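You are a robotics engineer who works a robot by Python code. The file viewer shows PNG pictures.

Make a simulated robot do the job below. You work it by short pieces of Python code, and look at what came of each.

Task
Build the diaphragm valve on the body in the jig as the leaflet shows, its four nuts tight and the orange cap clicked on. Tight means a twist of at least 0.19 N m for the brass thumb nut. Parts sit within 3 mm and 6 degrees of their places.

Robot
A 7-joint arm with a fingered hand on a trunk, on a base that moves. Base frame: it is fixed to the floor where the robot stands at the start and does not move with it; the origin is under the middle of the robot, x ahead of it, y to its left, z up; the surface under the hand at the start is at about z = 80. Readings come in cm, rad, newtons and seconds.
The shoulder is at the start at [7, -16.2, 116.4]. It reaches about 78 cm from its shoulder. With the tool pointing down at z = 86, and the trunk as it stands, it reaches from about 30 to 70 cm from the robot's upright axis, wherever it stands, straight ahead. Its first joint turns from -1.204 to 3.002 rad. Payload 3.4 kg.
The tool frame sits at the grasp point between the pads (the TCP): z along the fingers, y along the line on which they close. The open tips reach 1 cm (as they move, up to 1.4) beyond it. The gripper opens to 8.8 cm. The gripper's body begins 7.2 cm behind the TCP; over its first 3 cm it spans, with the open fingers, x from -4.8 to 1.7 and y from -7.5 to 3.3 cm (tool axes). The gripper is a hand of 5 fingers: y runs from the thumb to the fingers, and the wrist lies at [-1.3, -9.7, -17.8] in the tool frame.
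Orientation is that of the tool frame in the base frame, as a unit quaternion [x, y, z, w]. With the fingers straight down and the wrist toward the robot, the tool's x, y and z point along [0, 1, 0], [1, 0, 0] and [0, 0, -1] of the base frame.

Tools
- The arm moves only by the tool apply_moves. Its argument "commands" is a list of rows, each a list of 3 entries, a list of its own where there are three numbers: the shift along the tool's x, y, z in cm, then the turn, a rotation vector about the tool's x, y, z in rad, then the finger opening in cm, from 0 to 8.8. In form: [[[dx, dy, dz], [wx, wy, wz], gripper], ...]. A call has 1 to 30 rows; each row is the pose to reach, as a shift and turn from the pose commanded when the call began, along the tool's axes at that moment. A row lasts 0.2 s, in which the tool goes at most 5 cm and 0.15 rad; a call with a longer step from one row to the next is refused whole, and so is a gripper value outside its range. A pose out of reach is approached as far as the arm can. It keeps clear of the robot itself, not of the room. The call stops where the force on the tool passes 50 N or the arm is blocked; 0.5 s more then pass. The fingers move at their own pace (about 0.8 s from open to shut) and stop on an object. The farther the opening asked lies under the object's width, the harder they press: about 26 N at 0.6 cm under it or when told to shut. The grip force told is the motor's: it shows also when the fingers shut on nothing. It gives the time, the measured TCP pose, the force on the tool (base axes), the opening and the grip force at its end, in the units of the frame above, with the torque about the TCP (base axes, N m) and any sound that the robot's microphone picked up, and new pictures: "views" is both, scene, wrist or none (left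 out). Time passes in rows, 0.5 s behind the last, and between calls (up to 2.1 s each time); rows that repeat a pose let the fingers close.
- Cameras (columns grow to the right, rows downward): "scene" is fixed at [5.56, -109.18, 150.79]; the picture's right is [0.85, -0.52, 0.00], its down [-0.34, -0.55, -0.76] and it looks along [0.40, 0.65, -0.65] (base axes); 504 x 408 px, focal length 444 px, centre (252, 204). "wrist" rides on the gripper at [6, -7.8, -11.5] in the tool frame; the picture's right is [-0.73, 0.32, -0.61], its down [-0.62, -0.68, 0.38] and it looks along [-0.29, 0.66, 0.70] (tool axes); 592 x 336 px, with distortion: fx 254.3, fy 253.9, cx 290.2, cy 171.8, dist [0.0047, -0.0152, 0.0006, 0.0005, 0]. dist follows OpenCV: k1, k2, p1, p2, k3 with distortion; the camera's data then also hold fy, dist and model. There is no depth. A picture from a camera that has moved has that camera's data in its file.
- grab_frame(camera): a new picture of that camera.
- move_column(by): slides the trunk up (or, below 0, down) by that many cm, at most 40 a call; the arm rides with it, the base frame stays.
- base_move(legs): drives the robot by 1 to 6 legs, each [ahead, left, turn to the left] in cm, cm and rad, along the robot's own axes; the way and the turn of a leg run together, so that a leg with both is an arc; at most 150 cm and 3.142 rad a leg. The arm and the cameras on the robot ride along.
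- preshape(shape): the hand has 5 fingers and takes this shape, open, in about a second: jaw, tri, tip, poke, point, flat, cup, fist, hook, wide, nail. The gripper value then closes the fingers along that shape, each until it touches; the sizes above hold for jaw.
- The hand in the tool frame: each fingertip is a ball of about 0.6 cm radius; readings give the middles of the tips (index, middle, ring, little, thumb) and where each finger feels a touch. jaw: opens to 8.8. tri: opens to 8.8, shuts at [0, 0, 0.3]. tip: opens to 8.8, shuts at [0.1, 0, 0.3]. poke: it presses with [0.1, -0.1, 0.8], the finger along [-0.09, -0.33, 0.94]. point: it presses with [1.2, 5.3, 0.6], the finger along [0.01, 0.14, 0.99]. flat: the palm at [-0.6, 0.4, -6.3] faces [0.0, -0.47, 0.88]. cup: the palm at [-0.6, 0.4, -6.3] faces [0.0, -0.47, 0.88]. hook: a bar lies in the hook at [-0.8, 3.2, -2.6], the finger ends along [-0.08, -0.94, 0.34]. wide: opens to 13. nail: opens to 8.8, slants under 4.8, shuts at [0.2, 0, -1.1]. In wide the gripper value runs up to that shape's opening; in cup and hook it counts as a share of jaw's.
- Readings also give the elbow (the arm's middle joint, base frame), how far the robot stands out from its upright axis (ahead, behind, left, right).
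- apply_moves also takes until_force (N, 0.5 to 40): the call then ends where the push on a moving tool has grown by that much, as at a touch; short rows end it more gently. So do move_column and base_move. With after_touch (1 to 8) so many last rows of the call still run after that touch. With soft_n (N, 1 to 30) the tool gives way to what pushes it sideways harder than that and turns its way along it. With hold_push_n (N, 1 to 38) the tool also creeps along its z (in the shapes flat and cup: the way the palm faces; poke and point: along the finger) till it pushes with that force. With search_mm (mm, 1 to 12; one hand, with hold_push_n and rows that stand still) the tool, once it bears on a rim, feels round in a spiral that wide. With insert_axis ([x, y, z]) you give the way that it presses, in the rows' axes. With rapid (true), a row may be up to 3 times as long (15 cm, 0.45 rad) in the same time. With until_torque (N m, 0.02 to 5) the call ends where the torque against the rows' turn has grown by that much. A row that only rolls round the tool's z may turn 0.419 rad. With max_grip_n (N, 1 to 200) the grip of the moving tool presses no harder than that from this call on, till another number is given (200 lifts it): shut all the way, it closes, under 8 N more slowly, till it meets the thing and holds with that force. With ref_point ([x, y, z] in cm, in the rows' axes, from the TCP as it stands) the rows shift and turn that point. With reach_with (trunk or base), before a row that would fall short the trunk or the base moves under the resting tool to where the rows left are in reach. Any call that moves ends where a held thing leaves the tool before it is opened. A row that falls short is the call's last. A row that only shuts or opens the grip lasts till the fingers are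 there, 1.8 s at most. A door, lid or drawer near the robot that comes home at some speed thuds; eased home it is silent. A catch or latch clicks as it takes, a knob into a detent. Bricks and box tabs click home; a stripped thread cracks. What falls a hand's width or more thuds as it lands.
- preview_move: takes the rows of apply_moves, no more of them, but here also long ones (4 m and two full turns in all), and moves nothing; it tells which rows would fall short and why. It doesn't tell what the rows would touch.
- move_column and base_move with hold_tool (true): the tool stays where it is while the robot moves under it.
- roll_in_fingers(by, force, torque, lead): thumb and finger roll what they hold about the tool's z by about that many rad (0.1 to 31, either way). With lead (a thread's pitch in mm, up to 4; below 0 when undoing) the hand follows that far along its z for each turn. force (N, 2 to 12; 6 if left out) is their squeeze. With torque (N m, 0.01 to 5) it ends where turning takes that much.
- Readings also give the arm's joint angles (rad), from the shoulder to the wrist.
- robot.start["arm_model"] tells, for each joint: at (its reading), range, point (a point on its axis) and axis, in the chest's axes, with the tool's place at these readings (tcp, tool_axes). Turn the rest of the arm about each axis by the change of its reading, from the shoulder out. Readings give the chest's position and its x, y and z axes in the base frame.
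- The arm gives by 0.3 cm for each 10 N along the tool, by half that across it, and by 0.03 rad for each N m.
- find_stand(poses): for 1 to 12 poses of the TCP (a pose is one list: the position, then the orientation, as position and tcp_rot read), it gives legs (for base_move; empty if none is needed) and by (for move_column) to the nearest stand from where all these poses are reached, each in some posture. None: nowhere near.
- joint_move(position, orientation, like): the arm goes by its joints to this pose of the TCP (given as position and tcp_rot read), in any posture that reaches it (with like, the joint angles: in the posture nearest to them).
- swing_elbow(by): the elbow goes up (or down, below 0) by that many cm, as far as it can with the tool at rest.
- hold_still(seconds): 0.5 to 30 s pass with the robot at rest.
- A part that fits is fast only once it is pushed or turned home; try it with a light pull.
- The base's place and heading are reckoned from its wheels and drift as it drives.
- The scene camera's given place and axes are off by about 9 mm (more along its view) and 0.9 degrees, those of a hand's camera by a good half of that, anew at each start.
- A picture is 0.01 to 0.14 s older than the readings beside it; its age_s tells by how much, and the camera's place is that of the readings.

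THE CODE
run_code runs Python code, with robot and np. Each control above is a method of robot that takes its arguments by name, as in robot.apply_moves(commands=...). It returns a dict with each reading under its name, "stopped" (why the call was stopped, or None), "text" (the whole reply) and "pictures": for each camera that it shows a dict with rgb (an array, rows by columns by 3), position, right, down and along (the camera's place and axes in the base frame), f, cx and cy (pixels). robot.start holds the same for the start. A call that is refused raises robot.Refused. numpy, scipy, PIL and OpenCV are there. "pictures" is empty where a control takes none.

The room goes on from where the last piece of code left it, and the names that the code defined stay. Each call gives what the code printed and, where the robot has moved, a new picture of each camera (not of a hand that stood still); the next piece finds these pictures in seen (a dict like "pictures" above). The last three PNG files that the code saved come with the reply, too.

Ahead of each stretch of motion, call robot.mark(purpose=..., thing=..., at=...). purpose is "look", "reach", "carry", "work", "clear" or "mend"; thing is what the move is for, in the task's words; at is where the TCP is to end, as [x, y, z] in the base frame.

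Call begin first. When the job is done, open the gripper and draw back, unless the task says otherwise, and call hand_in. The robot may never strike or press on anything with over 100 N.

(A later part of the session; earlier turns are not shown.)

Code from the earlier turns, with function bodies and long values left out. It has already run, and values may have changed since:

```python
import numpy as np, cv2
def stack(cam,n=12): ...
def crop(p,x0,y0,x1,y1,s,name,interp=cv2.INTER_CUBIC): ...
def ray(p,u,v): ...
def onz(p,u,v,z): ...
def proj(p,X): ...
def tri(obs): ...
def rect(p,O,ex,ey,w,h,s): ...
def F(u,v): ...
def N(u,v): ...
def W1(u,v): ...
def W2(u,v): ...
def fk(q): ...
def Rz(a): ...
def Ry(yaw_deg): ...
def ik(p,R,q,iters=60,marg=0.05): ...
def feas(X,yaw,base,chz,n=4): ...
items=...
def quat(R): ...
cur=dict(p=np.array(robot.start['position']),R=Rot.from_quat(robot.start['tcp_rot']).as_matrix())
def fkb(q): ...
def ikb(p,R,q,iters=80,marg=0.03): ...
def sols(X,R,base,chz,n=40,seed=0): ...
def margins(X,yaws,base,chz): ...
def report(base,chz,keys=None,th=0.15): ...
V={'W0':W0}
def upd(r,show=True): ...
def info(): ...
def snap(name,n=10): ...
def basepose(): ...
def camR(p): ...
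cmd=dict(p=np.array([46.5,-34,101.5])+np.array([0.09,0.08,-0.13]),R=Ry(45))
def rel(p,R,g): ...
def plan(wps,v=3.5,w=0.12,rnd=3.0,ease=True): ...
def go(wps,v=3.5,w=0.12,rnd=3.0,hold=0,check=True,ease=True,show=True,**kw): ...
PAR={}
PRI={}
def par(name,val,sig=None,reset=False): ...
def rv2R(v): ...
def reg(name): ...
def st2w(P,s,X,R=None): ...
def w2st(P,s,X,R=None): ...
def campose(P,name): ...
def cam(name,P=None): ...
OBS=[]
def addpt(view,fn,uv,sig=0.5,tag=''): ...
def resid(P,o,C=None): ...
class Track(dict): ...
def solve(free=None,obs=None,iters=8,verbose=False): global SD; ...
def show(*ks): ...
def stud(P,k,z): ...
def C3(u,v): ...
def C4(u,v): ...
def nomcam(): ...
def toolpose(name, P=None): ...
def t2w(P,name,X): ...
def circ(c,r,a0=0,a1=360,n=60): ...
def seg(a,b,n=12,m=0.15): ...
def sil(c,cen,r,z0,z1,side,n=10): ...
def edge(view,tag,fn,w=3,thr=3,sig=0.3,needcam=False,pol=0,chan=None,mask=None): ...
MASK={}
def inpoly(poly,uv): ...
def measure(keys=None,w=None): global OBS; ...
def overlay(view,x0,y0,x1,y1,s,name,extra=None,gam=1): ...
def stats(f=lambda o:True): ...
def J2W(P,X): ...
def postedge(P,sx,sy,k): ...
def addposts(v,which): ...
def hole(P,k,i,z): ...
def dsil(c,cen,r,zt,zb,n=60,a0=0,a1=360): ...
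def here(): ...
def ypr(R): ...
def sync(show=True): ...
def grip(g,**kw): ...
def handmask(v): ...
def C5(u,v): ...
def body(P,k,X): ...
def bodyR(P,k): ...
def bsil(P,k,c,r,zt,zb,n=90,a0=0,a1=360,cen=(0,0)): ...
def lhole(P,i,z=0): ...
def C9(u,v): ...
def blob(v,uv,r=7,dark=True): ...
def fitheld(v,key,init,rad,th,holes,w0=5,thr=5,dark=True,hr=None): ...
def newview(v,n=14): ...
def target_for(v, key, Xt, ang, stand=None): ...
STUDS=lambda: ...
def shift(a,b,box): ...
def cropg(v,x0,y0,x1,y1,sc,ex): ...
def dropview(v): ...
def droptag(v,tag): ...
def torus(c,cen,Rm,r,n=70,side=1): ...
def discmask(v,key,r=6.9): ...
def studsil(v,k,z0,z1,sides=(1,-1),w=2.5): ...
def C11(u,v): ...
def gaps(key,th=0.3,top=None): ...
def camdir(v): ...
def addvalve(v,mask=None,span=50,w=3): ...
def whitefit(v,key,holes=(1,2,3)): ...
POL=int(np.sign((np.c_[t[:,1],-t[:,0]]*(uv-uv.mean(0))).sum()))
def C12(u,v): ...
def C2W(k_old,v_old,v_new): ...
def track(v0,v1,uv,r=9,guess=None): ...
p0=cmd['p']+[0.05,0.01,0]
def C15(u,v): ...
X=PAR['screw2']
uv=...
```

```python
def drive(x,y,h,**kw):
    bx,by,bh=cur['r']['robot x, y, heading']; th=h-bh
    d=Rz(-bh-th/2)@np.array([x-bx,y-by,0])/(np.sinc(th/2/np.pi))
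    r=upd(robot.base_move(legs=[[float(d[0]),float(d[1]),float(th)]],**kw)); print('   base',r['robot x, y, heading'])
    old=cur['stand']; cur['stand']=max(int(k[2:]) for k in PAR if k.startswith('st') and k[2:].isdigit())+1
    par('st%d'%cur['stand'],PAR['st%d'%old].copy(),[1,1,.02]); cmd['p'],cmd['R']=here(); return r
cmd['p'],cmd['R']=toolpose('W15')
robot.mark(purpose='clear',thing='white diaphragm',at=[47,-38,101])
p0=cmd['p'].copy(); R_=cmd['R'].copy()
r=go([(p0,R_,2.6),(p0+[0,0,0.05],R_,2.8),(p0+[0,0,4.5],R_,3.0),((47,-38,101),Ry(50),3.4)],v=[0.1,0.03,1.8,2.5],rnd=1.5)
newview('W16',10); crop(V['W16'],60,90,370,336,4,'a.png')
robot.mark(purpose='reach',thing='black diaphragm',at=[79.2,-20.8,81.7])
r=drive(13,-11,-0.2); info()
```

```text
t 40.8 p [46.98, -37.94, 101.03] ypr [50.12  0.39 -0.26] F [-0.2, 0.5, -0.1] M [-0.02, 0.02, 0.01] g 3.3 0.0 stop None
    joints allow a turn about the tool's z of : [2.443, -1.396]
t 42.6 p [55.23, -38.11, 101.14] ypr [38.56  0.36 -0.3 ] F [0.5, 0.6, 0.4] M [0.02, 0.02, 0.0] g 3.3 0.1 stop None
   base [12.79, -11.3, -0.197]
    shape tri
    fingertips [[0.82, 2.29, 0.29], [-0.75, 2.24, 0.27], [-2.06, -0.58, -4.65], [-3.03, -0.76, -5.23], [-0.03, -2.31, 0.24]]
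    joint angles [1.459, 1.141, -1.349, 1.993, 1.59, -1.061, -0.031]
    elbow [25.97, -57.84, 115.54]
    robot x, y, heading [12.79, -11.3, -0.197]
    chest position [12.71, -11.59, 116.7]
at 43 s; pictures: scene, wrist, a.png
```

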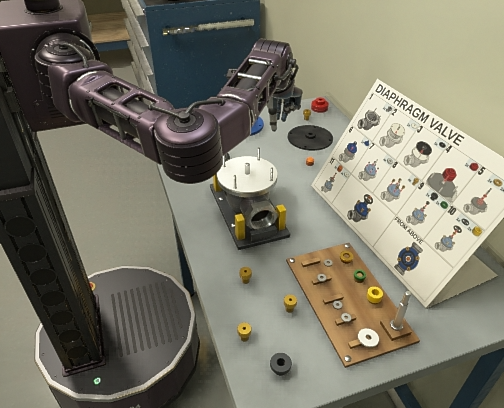

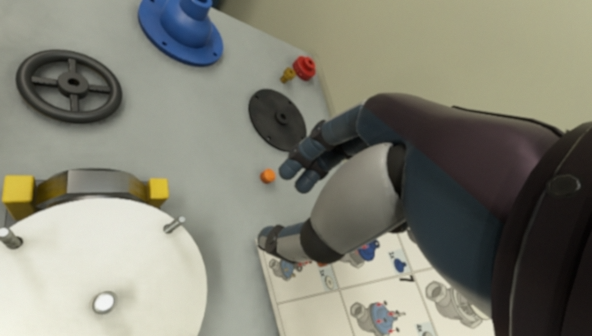

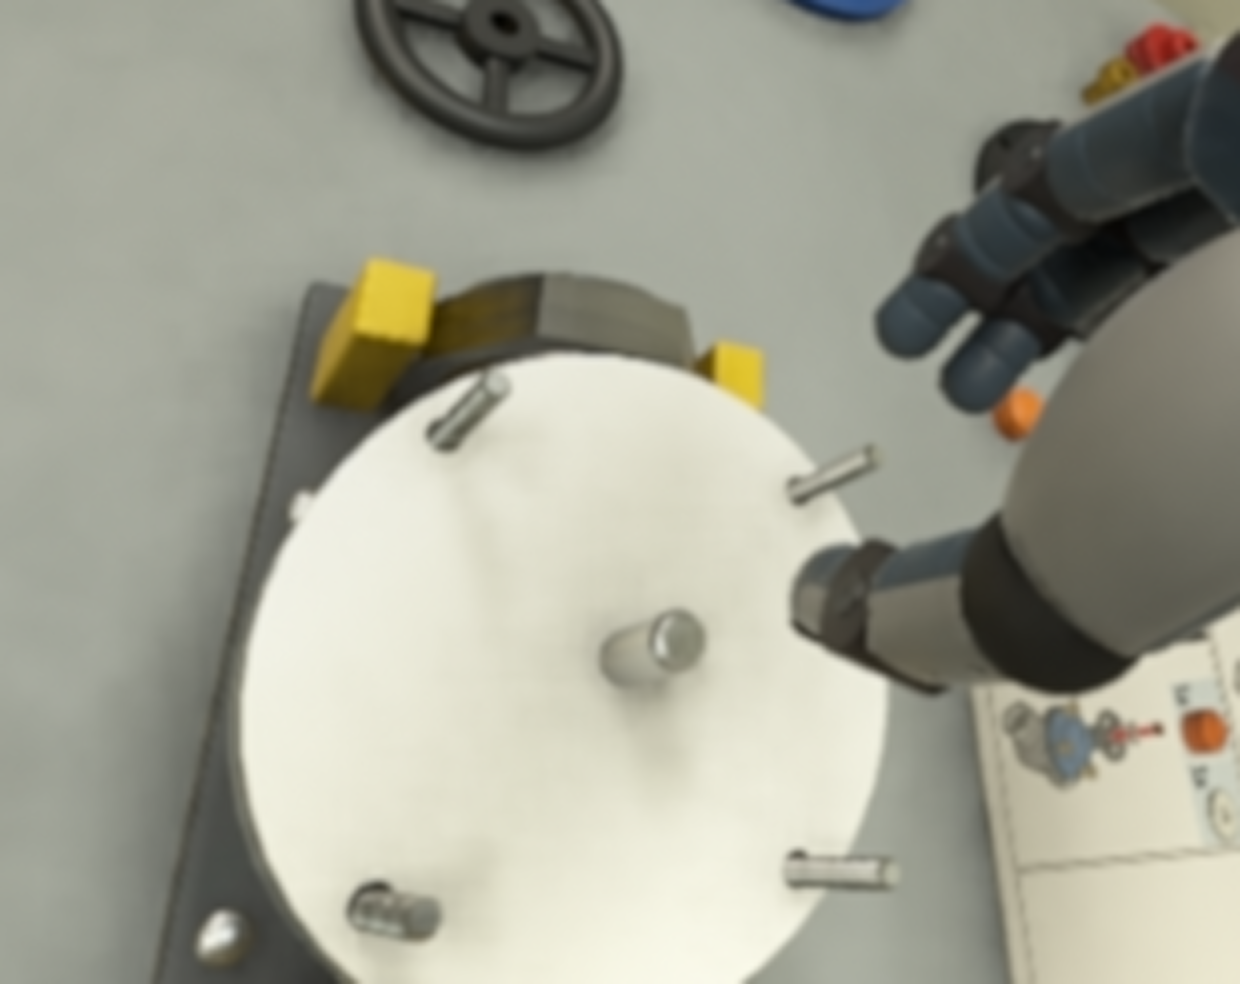

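```python
def newview(v,n=12):
    snap(v,n); reg(v); MASK[v]=handmask(v); PRI['v_'+v]=(np.zeros(6),np.array([.07,.07,.07,.002,.002,.002]))
def hullmask(v,X): 
    c=cam(v); X=np.array(X); X=X[(X-c['position'])@c['along']>1]
    return cv2.convexHull(proj(c,X).astype(np.float32))[:,0] if len(X)>2 else np.array([(-9,-9),(-8,-9),(-9,-8)])
def cylmask(v,cen,r,z0,z1): return hullmask(v,np.r_[circ([cen[0],cen[1],z0],r,n=24),circ([cen[0],cen[1],z1],r,n=24)])
par('won',[*PAR['valve'][:2],91.2],[0.05,0.05,1])
STATE=dict(wheel=True,bon=True,black=True,white_top=True,vtop=91.3)
def addstatic(v,extra=[],w=3,skip=()):
    vm=[cylmask(v,PAR['valve'],7.0,89.5,STATE['vtop'])]+[cylmask(v,stud(PAR,k,0),STATE.get('sr',0.55),91,STATE.get('sz',94.9)) for k in 'ABCD']
    bodym=[hullmask(v,J2W(PAR,[[x,y,z] for x in(-3.6,3.6) for y in(-10,10) for z in (82,88.6)]))]
    for sx in (-1,1):
        for sy in (-1,1):
            for k in range(4): edge(v,'post%d%d%d'%(sx,sy,k),(lambda P,sx=sx,sy=sy,k=k:postedge(P,sx,sy,k)),w=w,thr=4,mask=vm+extra)
    allm=vm+bodym+extra+[cylmask(v,J2W(PAR,[sx*4.74,sy*8.9,0]),1.5,81,87.3) for sx in(-1,1) for sy in(-1,1)]
    if cam(v)['position'][0]<PAR['jig'][0]-4 and 'plate' not in skip:
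        edge(v,'plate_l',lambda P:J2W(P,seg([-P['pe'][0],-11.3,P['pe'][1]],[-P['pe'][0],11.3,P['pe'][1]],40,0.02)),w=w,thr=5,mask=allm)
    if STATE['wheel'] and 'wheel' not in skip: edge(v,'wheel_o',lambda P,c:torus(c,P['wheel'][:3],P['wheel'][3],P['wheel'][4]),w=w,thr=8,needcam=True,mask=allm,sig=0.6)
    if STATE['black'] and 'black' not in skip: edge(v,'black_o',lambda P,c:dsil(c,P['black'],P['bd'][0],P['bd'][1],P['table'][0]),w=w,thr=8,needcam=True,mask=allm)
    edge(v,'leaf_b',lambda P:seg(P['lBL'],P['lBR'],60,0.02),w=w,thr=5,mask=allm); edge(v,'leaf_l',lambda P:seg(P['lBL'],P['lTL'],30,0.02),w=w,thr=5,mask=allm)
    if STATE['white_top']:
        edge(v,'won',lambda P:circ(P['won'],P['wr'][0],n=100),w=w,thr=3,pol=-POL,mask=vm[1:]+extra)
def loc(v,free=[],ws=(5,3,2),stand=True):
    fr=['v_'+v]+(['st%d'%V[v]['stand']] if stand else [])+list(free)
    for w in ws: measure(lambda k:k[0]==v,w=w); solve(free=fr)
    show(*fr)
PRI['v_W16']=(np.zeros(6),np.array([.07,.07,.07,.002,.002,.002]))
addstatic('W16',skip=('black',)); loc('W16',['won'],ws=(3,2),stand=False)
newview('W17'); addstatic('W17'); loc('W17')
overlay('W17',0,0,400,336,4,'a.png',STUDS()); overlay('W16',60,60,370,336,4,'b.png',STUDS())
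```

```text
fit: n 207 median|r| 0.071
fit: n 211 median|r| 0.072
v_W16 [ 0.0368  0.0832  0.0163 -0.0004 -0.0011 -0.0008] +- [0.026 0.025 0.026 0.001 0.001 0.001]
won [ 46.537 -39.517  91.393] +- [0.011 0.013 0.022]
fit: n 214 median|r| 0.083
fit: n 216 median|r| 0.086
fit: n 215 median|r| 0.083
v_W17 [-0.0005 -0.0001  0.0089 -0.0011 -0.0001 -0.    ] +- [0.07  0.07  0.014 0.    0.    0.002]
st2 [-0.1063 -0.0128 -0.0009] +- [0.071 0.071 0.002]
at 43 s; pictures: a.png, b.png
```

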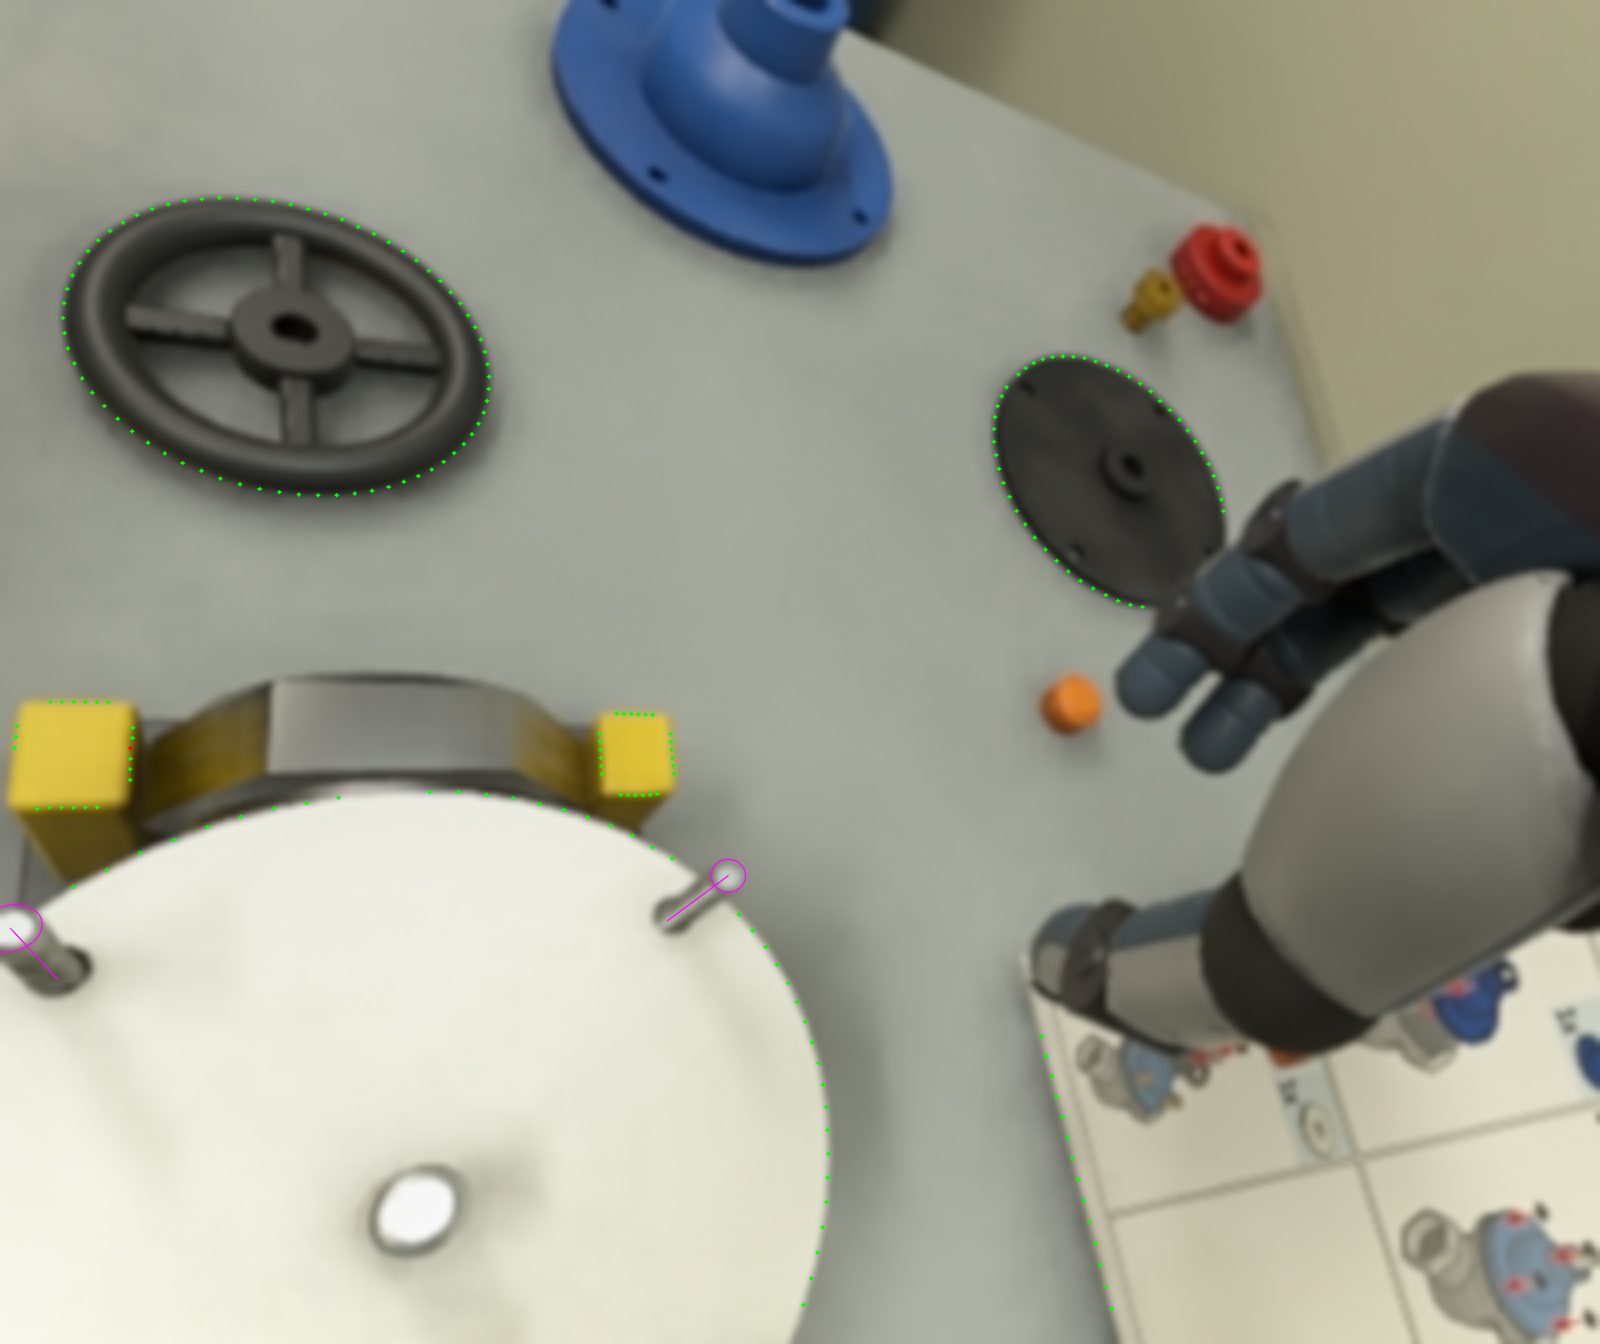

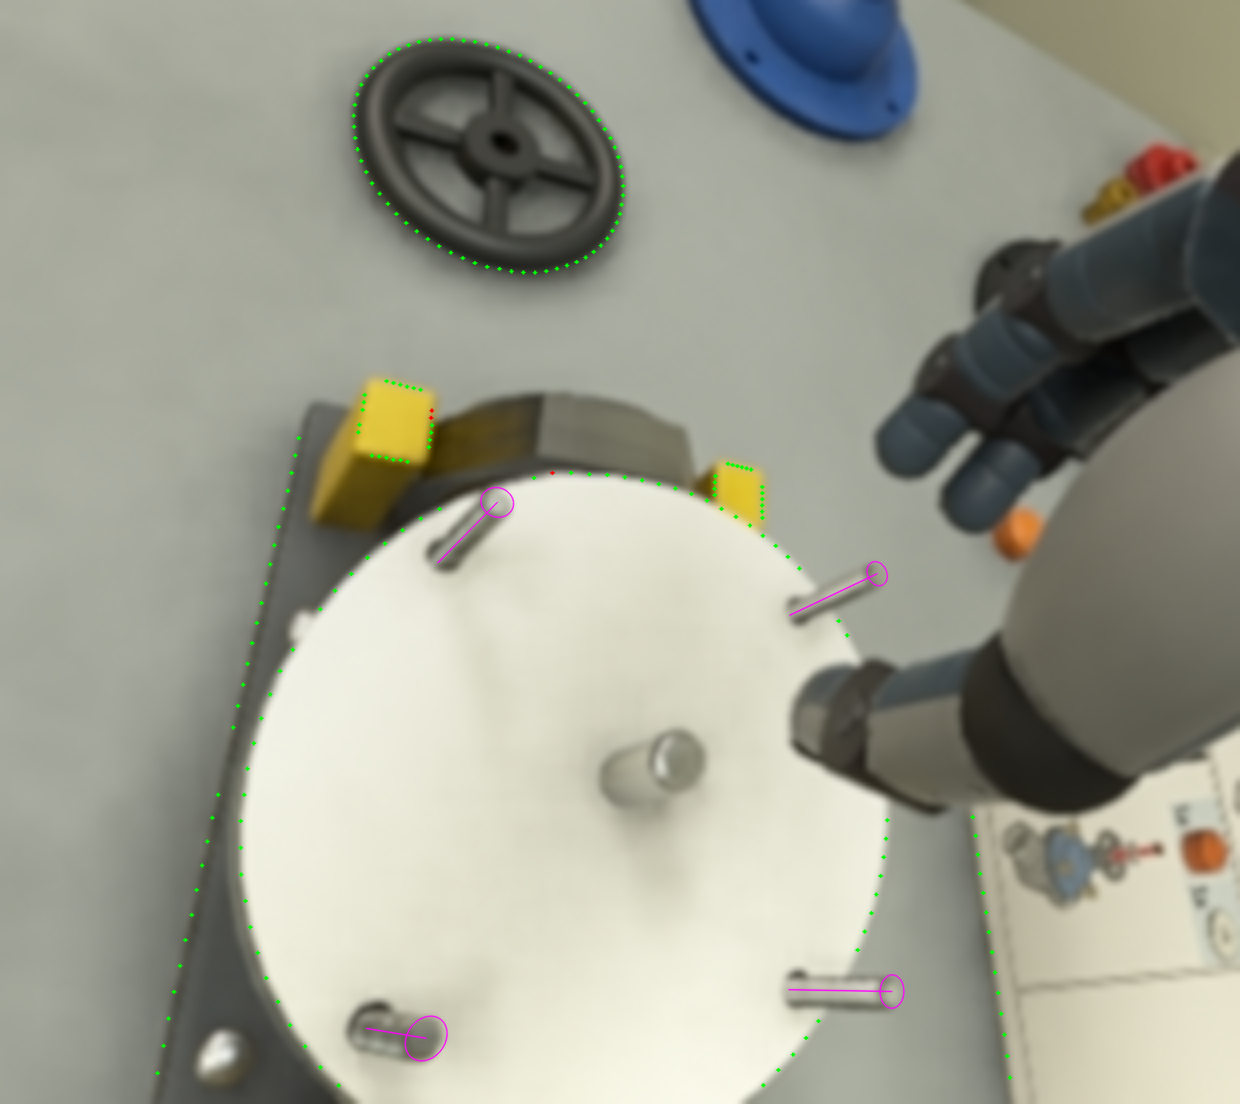

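```python
def gow(wps,**kw):
    # waypoints in the world frame
    out=[]
    for X,R,g in wps:
        Xs,Rs=w2st(PAR,cur['stand'],X,R); out.append((Xs,Rs,g))
    return go(out,**kw)
def setcmd(v): cmd['p'],cmd['R']=w2st(PAR,cur['stand'],*toolpose(v))
def cmdw(): return st2w(PAR,cur['stand'],cmd['p'],cmd['R'])
setcmd('W17')
r=gow([((69,-27,95),Ry(15),3.6),((79.0,-21.2,86),Ry(-5),3.6)],v=[3.5,2.5]); info()
newview('W18'); crop(V['W18'],100,40,400,336,4,'a.png')
im=V['W18']['rgb']; crop(255*(np.clip(im/110,0,1)),130,120,350,336,5,'b.png')
```

```text
t 45.6 p [79.03, -21.05, 86.04] ypr [-4.94  0.49 -0.02] F [-0.1, -0.4, 0.5] M [0.04, 0.01, -0.01] g 3.49 0.1 stop None
    joints allow a turn about the tool's z of : [0.524, -0.524]
    shape tri
    fingertips [[0.82, 2.29, 0.29], [-0.62, 2.33, 0.25], [-2.06, -0.58, -4.65], [-3.03, -0.76, -5.23], [0.05, -2.41, 0.18]]
    joint angles [1.288, 0.035, -1.475, 0.787, 0.852, -0.946, 0.822]
    elbow [45.89, -32.93, 108.14]
    robot x, y, heading [12.8, -11.29, -0.199]
    chest position [12.97, -11.38, 116.52]
at 46 s; pictures: scene, wrist, a.png, b.png
```

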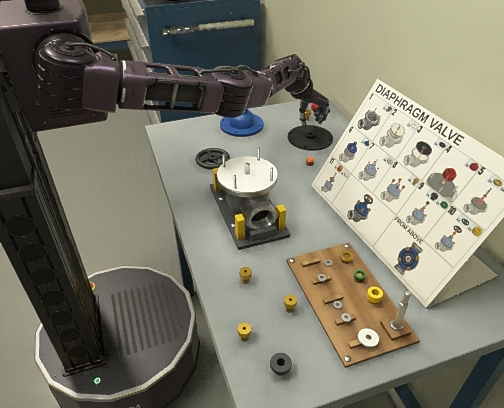

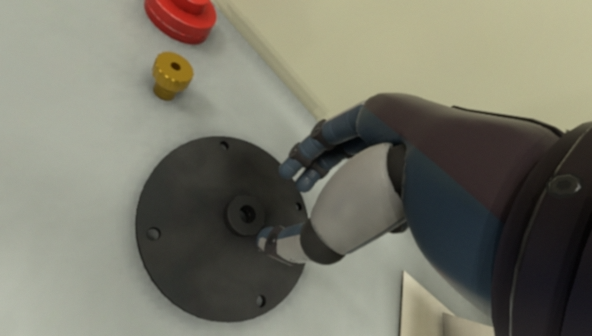

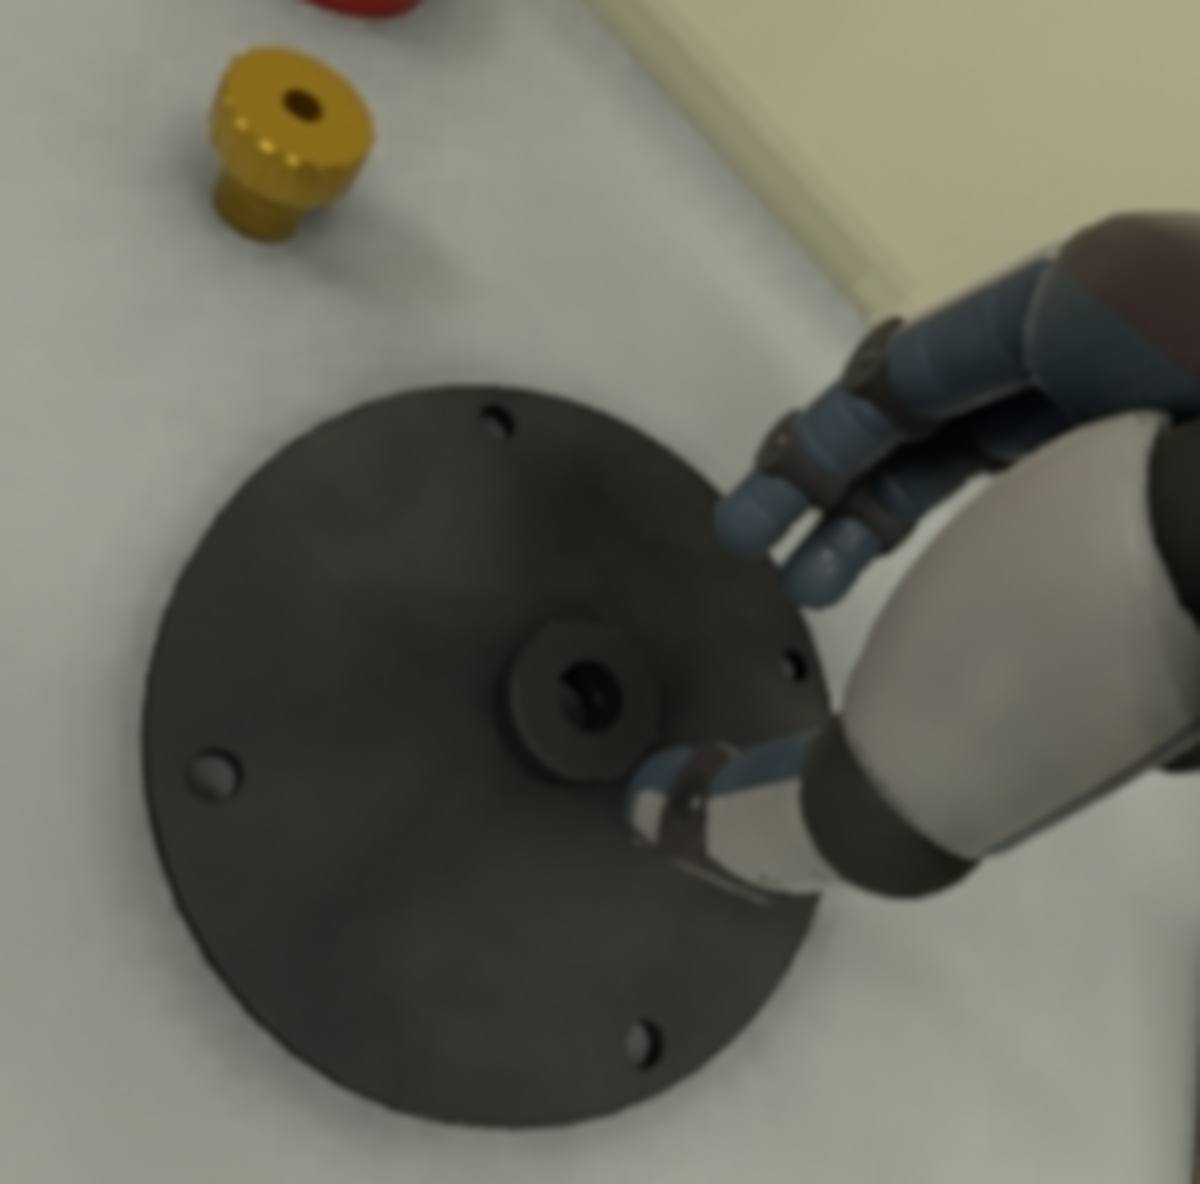

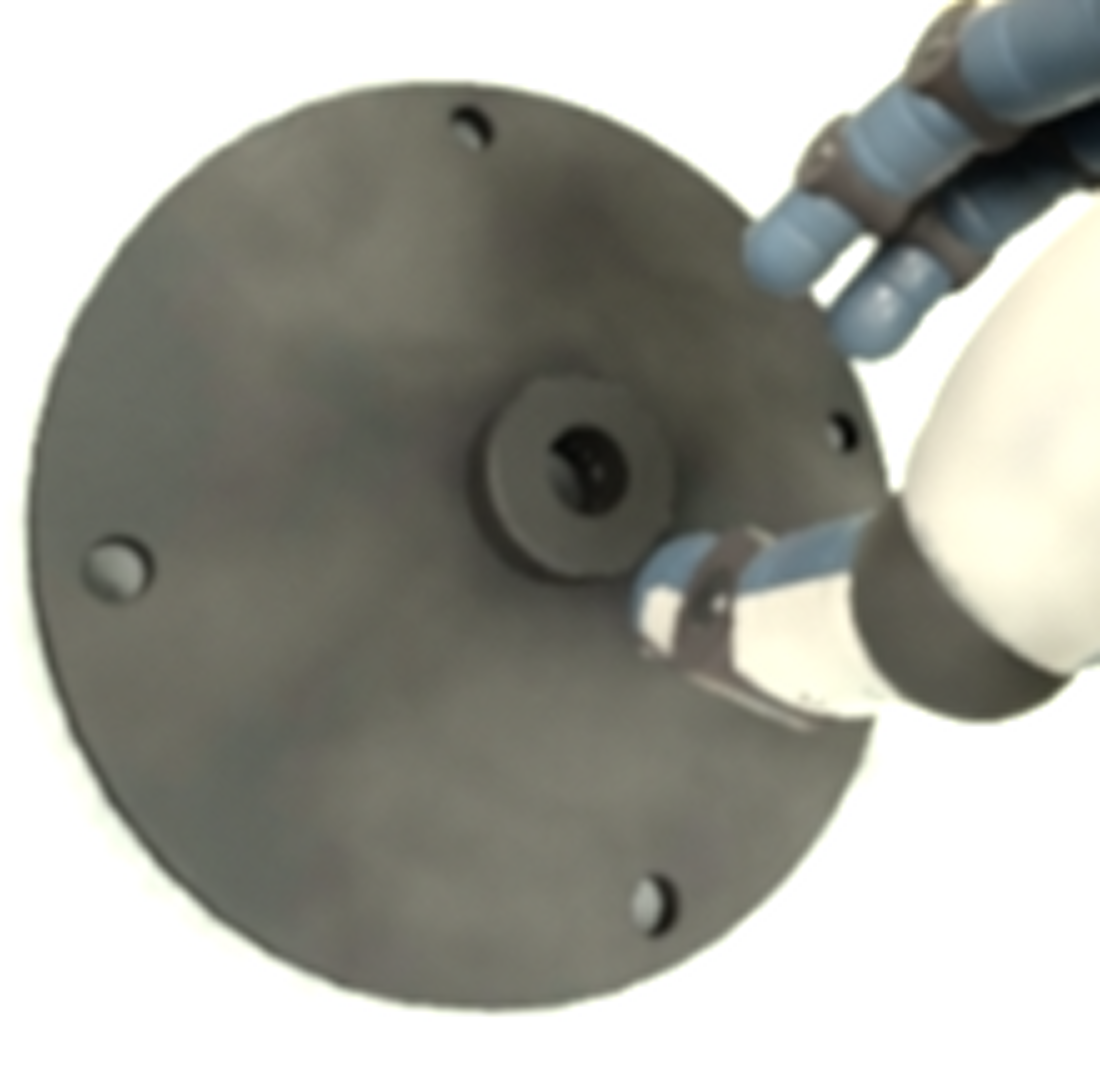

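```python
def CC(x0,y0,s): return lambda u,v:(x0+(u+.5)/s-.5,y0+(v+.5)/s-.5)
c18=CC(130,120,5); PAR['black'][2]=np.radians(40)
edge('W18','black_o',lambda P,c:dsil(c,P['black'],P['bd'][0],P['bd'][1],P['table'][0],n=90),w=3,thr=8,needcam=True)
for i,uv in ((0,(472,129)),(1,(118,569)),(2,(654,905)),(3,(841,432))): addpt('W18',(lambda P,i=i:hole(P,'black',i,P['bd'][1])),c18(*uv),0.4,'man')
par('bh',[1.4,81.5,0.58])
for o in OBS:
    if o['tag']=='man_blackhub': o['fn']=lambda P:np.array([*P['black'][:2],P['bh'][1]])
addpt('W18',lambda P:np.array([*P['black'][:2],P['bh'][1]]),c18(587,470),0.3,'man')
for it in range(2): measure(lambda k:k[0]=='W18'); solve()
edge('W18','hub_o',lambda P:circ([*P['black'][:2],P['bh'][1]],P['bh'][0],n=30),w=2,thr=1.5,pol=-POL); edge('W18','hub_i',lambda P:circ([*P['black'][:2],P['bh'][1]],P['bh'][2],n=20),w=2,thr=2,pol=POL)
for it in range(2): measure(lambda k:k[0]=='W18'); solve()
show('he','black','bd','bh','table','v_W18','st2','won','valve','vd','stop'); print(np.degrees(PAR['black'][2]),toolpose('W18')[0],ypr(toolpose('W18')[1]),cmdw()[0])
overlay('W18',130,120,350,336,5,'a.png',gam=0.6)
```

```text
fit: n 3534 median|r| 0.083
fit: n 3533 median|r| 0.083
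fit: n 3575 median|r| 0.084
fit: n 3574 median|r| 0.084
he [ 0.0281  0.748  -0.131  -0.012   0.0065 -0.0068] +- [0.041 0.038 0.062 0.001 0.001 0.001]
black [ 79.206 -20.835   0.696] +- [0.07  0.071 0.004]
bd [ 6.661 80.749] +- [0.014 0.079]
bh [ 1.481 81.677  0.65 ] +- [0.008 0.077 0.006]
table [80.292] +- [0.076]
v_W18 [-0.0236 -0.0002 -0.0779  0.0002  0.0008 -0.0001] +- [0.059 0.061 0.042 0.001 0.001 0.002]
st2 [-0.1452 -0.0201 -0.0004] +- [0.066 0.07  0.002]
won [ 46.537 -39.538  91.409] +- [0.036 0.034 0.07 ]
valve [ 46.521 -39.593   0.582] +- [0.038 0.034 0.002]
vd [ 5.875 90.925 94.65 ] +- [0.009 0.074 0.077]
stop [94.5847] +- [0.081]
39.850703062513055 [ 78.89330638 -21.25919611  85.93336464] [-5.08  0.47  0.1 ] [ 78.95399458 -21.19407659  86.        ]
at 46 s; pictures: a.png
```

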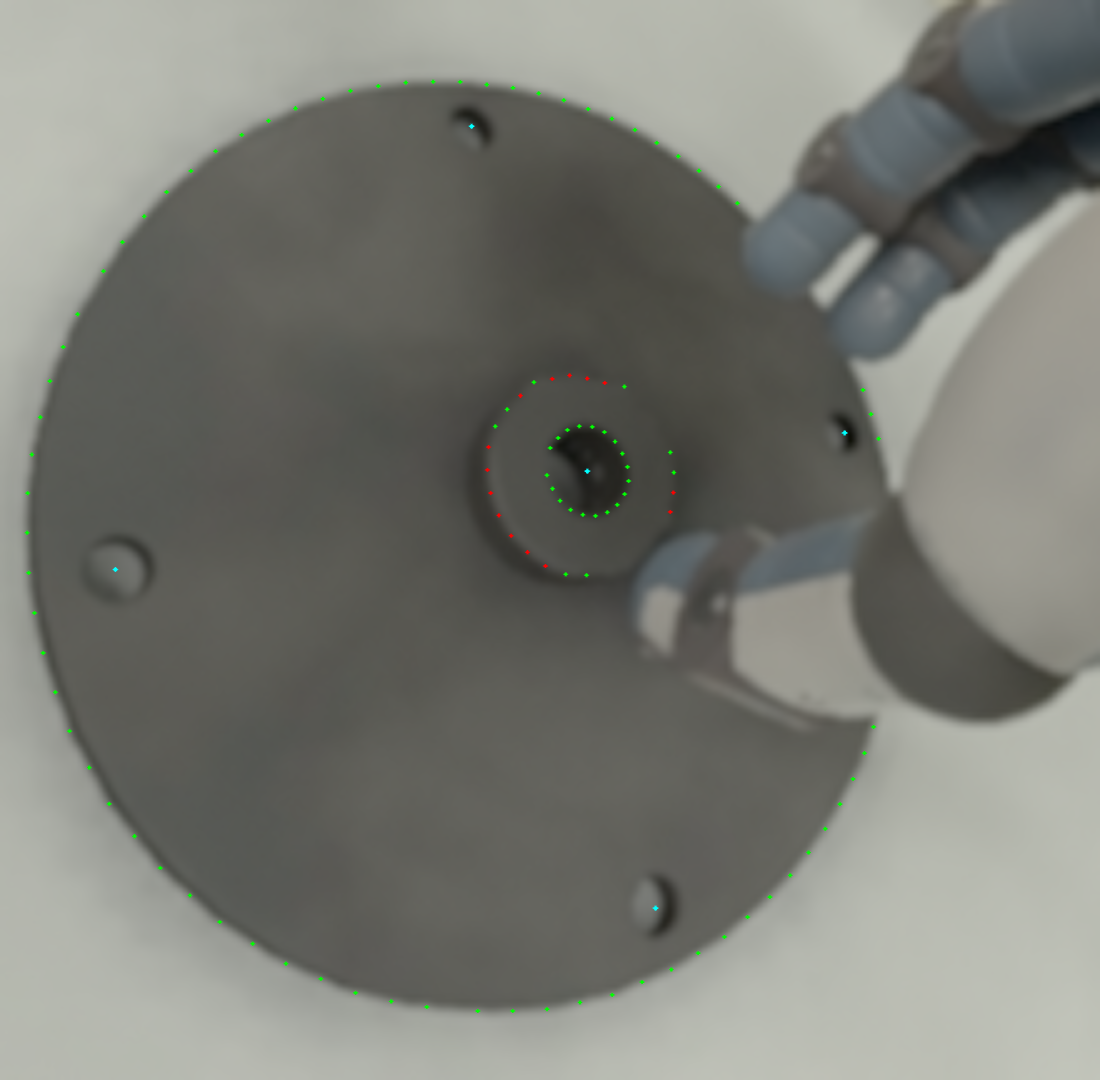

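```python
setcmd('W18'); X=np.array([*PAR['black'][:2],81.5])
r=gow([(X+[0,0,2.2],Ry(-5),4.3),(X+[0,0,0.5],Ry(-5),4.3),(X,Ry(-5),4.3)],v=[1.2,0.6,0.15],rnd=1.2,until_force=2); info()
newview('W19',8)
overlay('W19',130,100,370,336,5,'a.png',[circ([*PAR['black'][:2],PAR['bd'][1]],6.66,0,359),circ([*PAR['black'][:2],PAR['bh'][1]],1.48,0,359)],gam=0.6); print(toolpose('W19')[0],ypr(toolpose('W19')[1]))
```

```text
t 48.7 p [79.37, -20.63, 81.67] ypr [-5.03 -0.42 -0.23] F [0.7, 0.7, 0.9] M [-0.02, 0.02, 0.02] g 4.22 0.1 stop stopped in row 9: the force on the tool changed by as much as was asked; the commanded pose now lies on the row's line, as far along as the tool got
    joints allow a turn about the tool's z of : [0.349, -0.349]
    stopped in row 9 : the force on the tool changed by as much as was asked; the commanded pose now lies on the row's line, as far along as the tool got
    shape tri
    fingertips [[0.85, 2.62, 0.32], [-0.67, 2.67, 0.29], [-2.06, -0.58, -4.65], [-3.03, -0.76, -5.23], [0.04, -2.85, 0.18]]
    joint angles [1.216, -0.065, -1.475, 0.571, 0.826, -0.812, 0.763]
    elbow [45.71, -29.49, 106.4]
    robot x, y, heading [12.8, -11.29, -0.199]
    chest position [12.97, -11.37, 116.51]
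[ 79.37822363 -20.78394108  81.6495584 ] [-4.95 -0.45 -0.23]
at 49 s; pictures: scene, wrist, a.png
```

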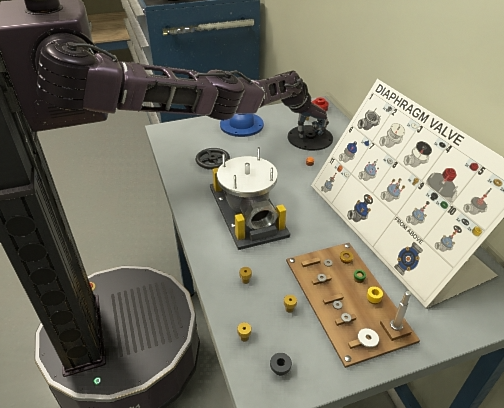

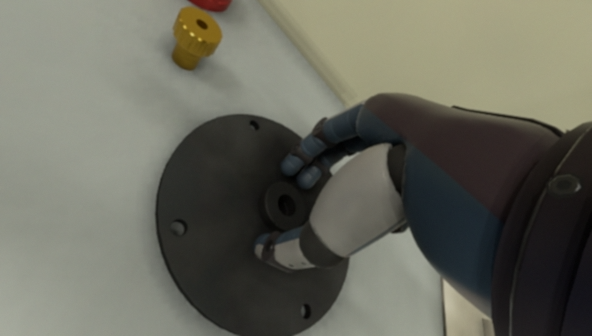

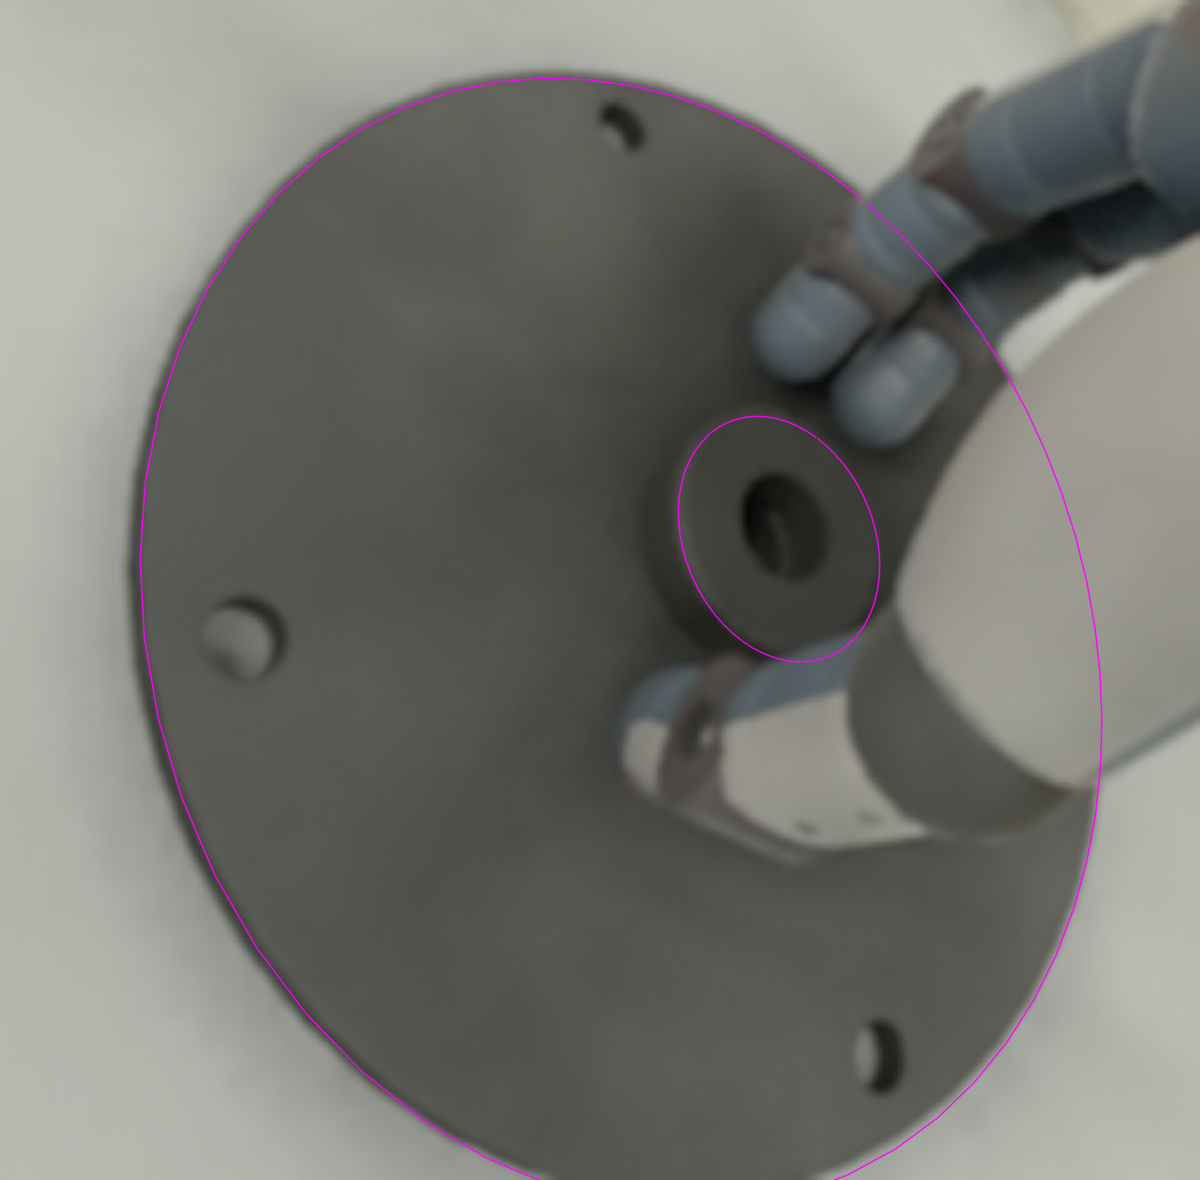

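```python
r=grip(0,max_grip_n=12); info()
newview('W20',8); crop(255*(V['W20']['rgb']/255)**0.6,130,100,370,336,5,'a.png')
```

```text
t 51.2 p [79.44, -20.68, 81.69] ypr [-4.94 -0.42 -0.23] F [0.8, 0.2, 0.5] M [0.0, 0.0, 0.0] g 2.17 8.2 stop None
    mean force : [0.15, -0.11, 0.19]
    touch : [[0.55, 1.09, 0.28], [-0.55, 1.2, 0.32], None, None, [-0.04, -1.45, 0.17]]
    joints allow a turn about the tool's z of : [0.349, -0.349]
    shape tri
    fingertips [[0.67, 1.5, 0.26], [-0.81, 1.61, 0.24], [-2.04, -0.5, -5.38], [-3.02, -0.62, -5.81], [0.05, -1.97, 0.2]]
    joint angles [1.215, -0.058, -1.475, 0.585, 0.82, -0.815, 0.768]
    elbow [45.43, -29.83, 106.13]
    robot x, y, heading [12.8, -11.29, -0.199]
    chest position [12.99, -11.38, 116.52]
at 51 s; pictures: scene, wrist, a.png
```

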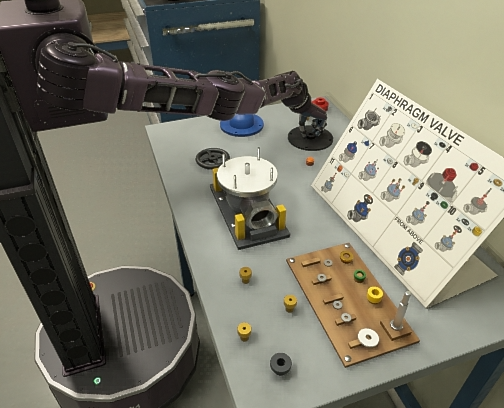

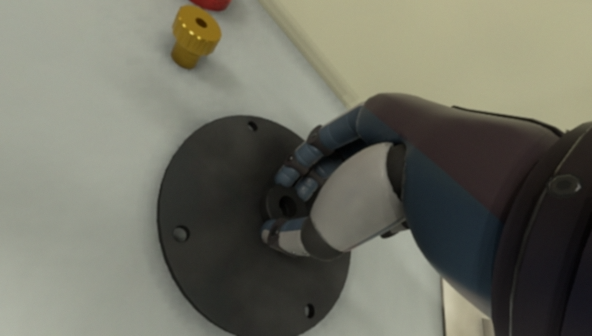

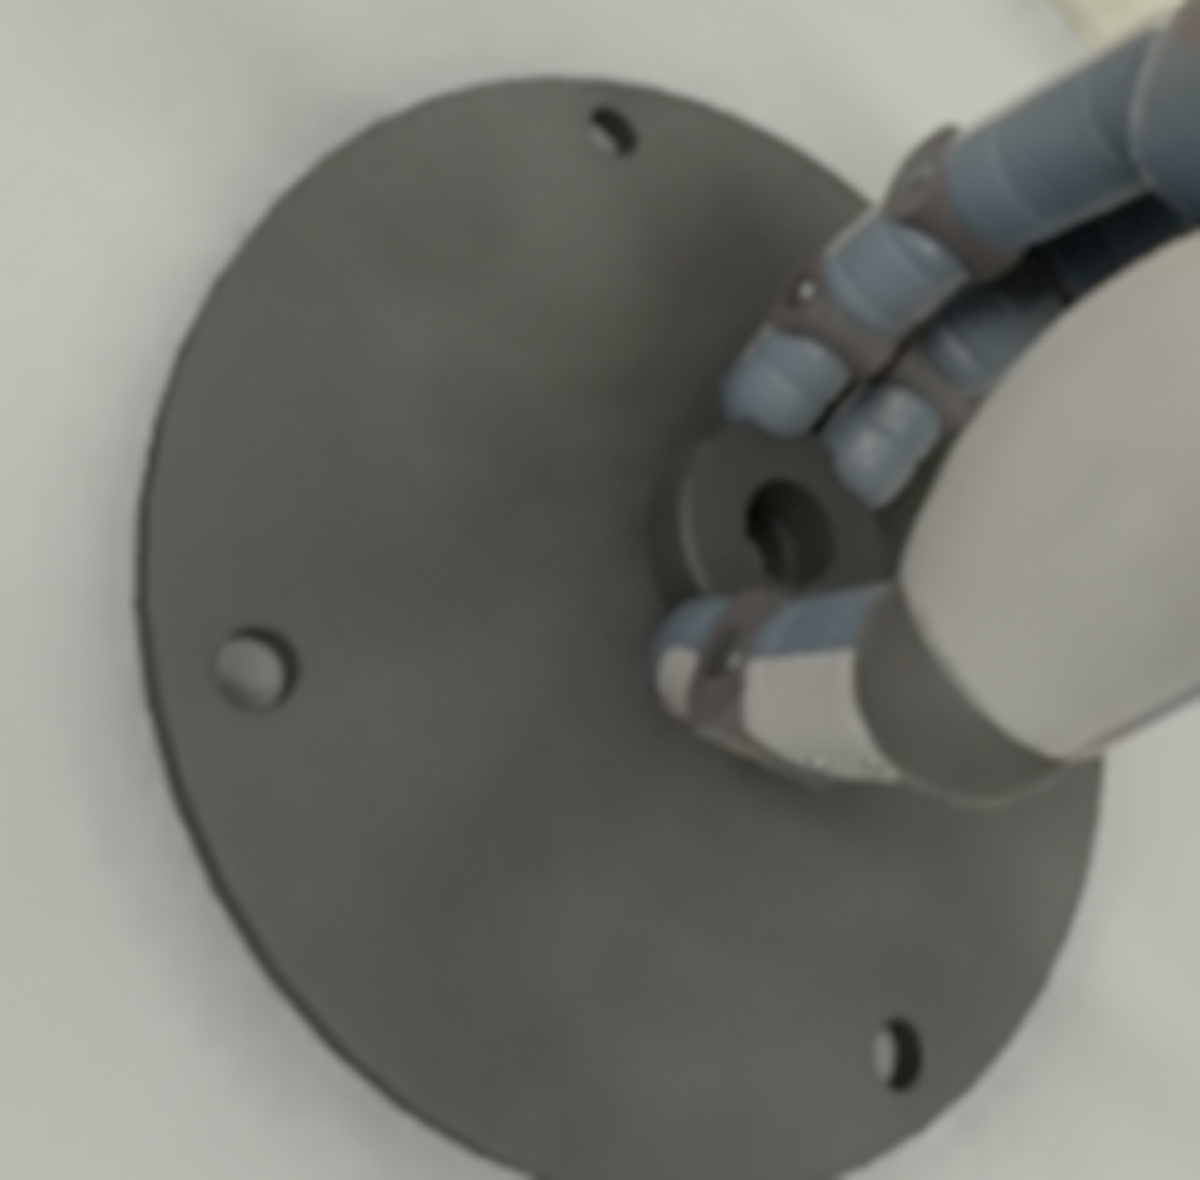

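```python
robot.mark(purpose='carry',thing='black diaphragm',at=[46.6,-39.55,92.8])
p0,R_=cmdw(); STATE['black']=False
r=gow([(p0+[-0.5,0,4],Ry(-3),0),((69,-27,94),Ry(22),0),((55,-36,99.5),Ry(58),0),((46.6,-39.5,98.6),Ry(76),0)],v=[1.3,3,3,2.5],w=0.11,hold=1); info()
newview('W21'); crop(255*(V['W21']['rgb']/255)**0.7,40,60,370,336,4,'a.png')
```

```text
t 56.0 p [46.59, -39.89, 98.45] ypr [76.22 -0.18 -0.55] F [-0.6, 0.8, -1.1] M [-0.01, 0.02, -0.04] g 2.04 11.7 stop None
    touch : [[0.6, 1.03, 0.3], [-0.58, 1.23, 0.28], None, None, [-0.1, -1.57, 0.25]]
    joints allow a turn about the tool's z of : [1.396, -1.222]
    shape tri
    fingertips [[0.81, 1.45, 0.22], [-0.7, 1.58, 0.29], [-2.09, -0.4, -5.36], [-3.1, -0.56, -5.88], [0.05, -1.97, 0.2]]
    joint angles [1.274, 1.299, -1.237, 2.012, 2.007, -1.213, -0.908]
    elbow [21.21, -59.06, 114.6]
    robot x, y, heading [12.8, -11.29, -0.199]
    chest position [12.76, -11.63, 116.85]
at 56 s; pictures: scene, wrist, a.png
```

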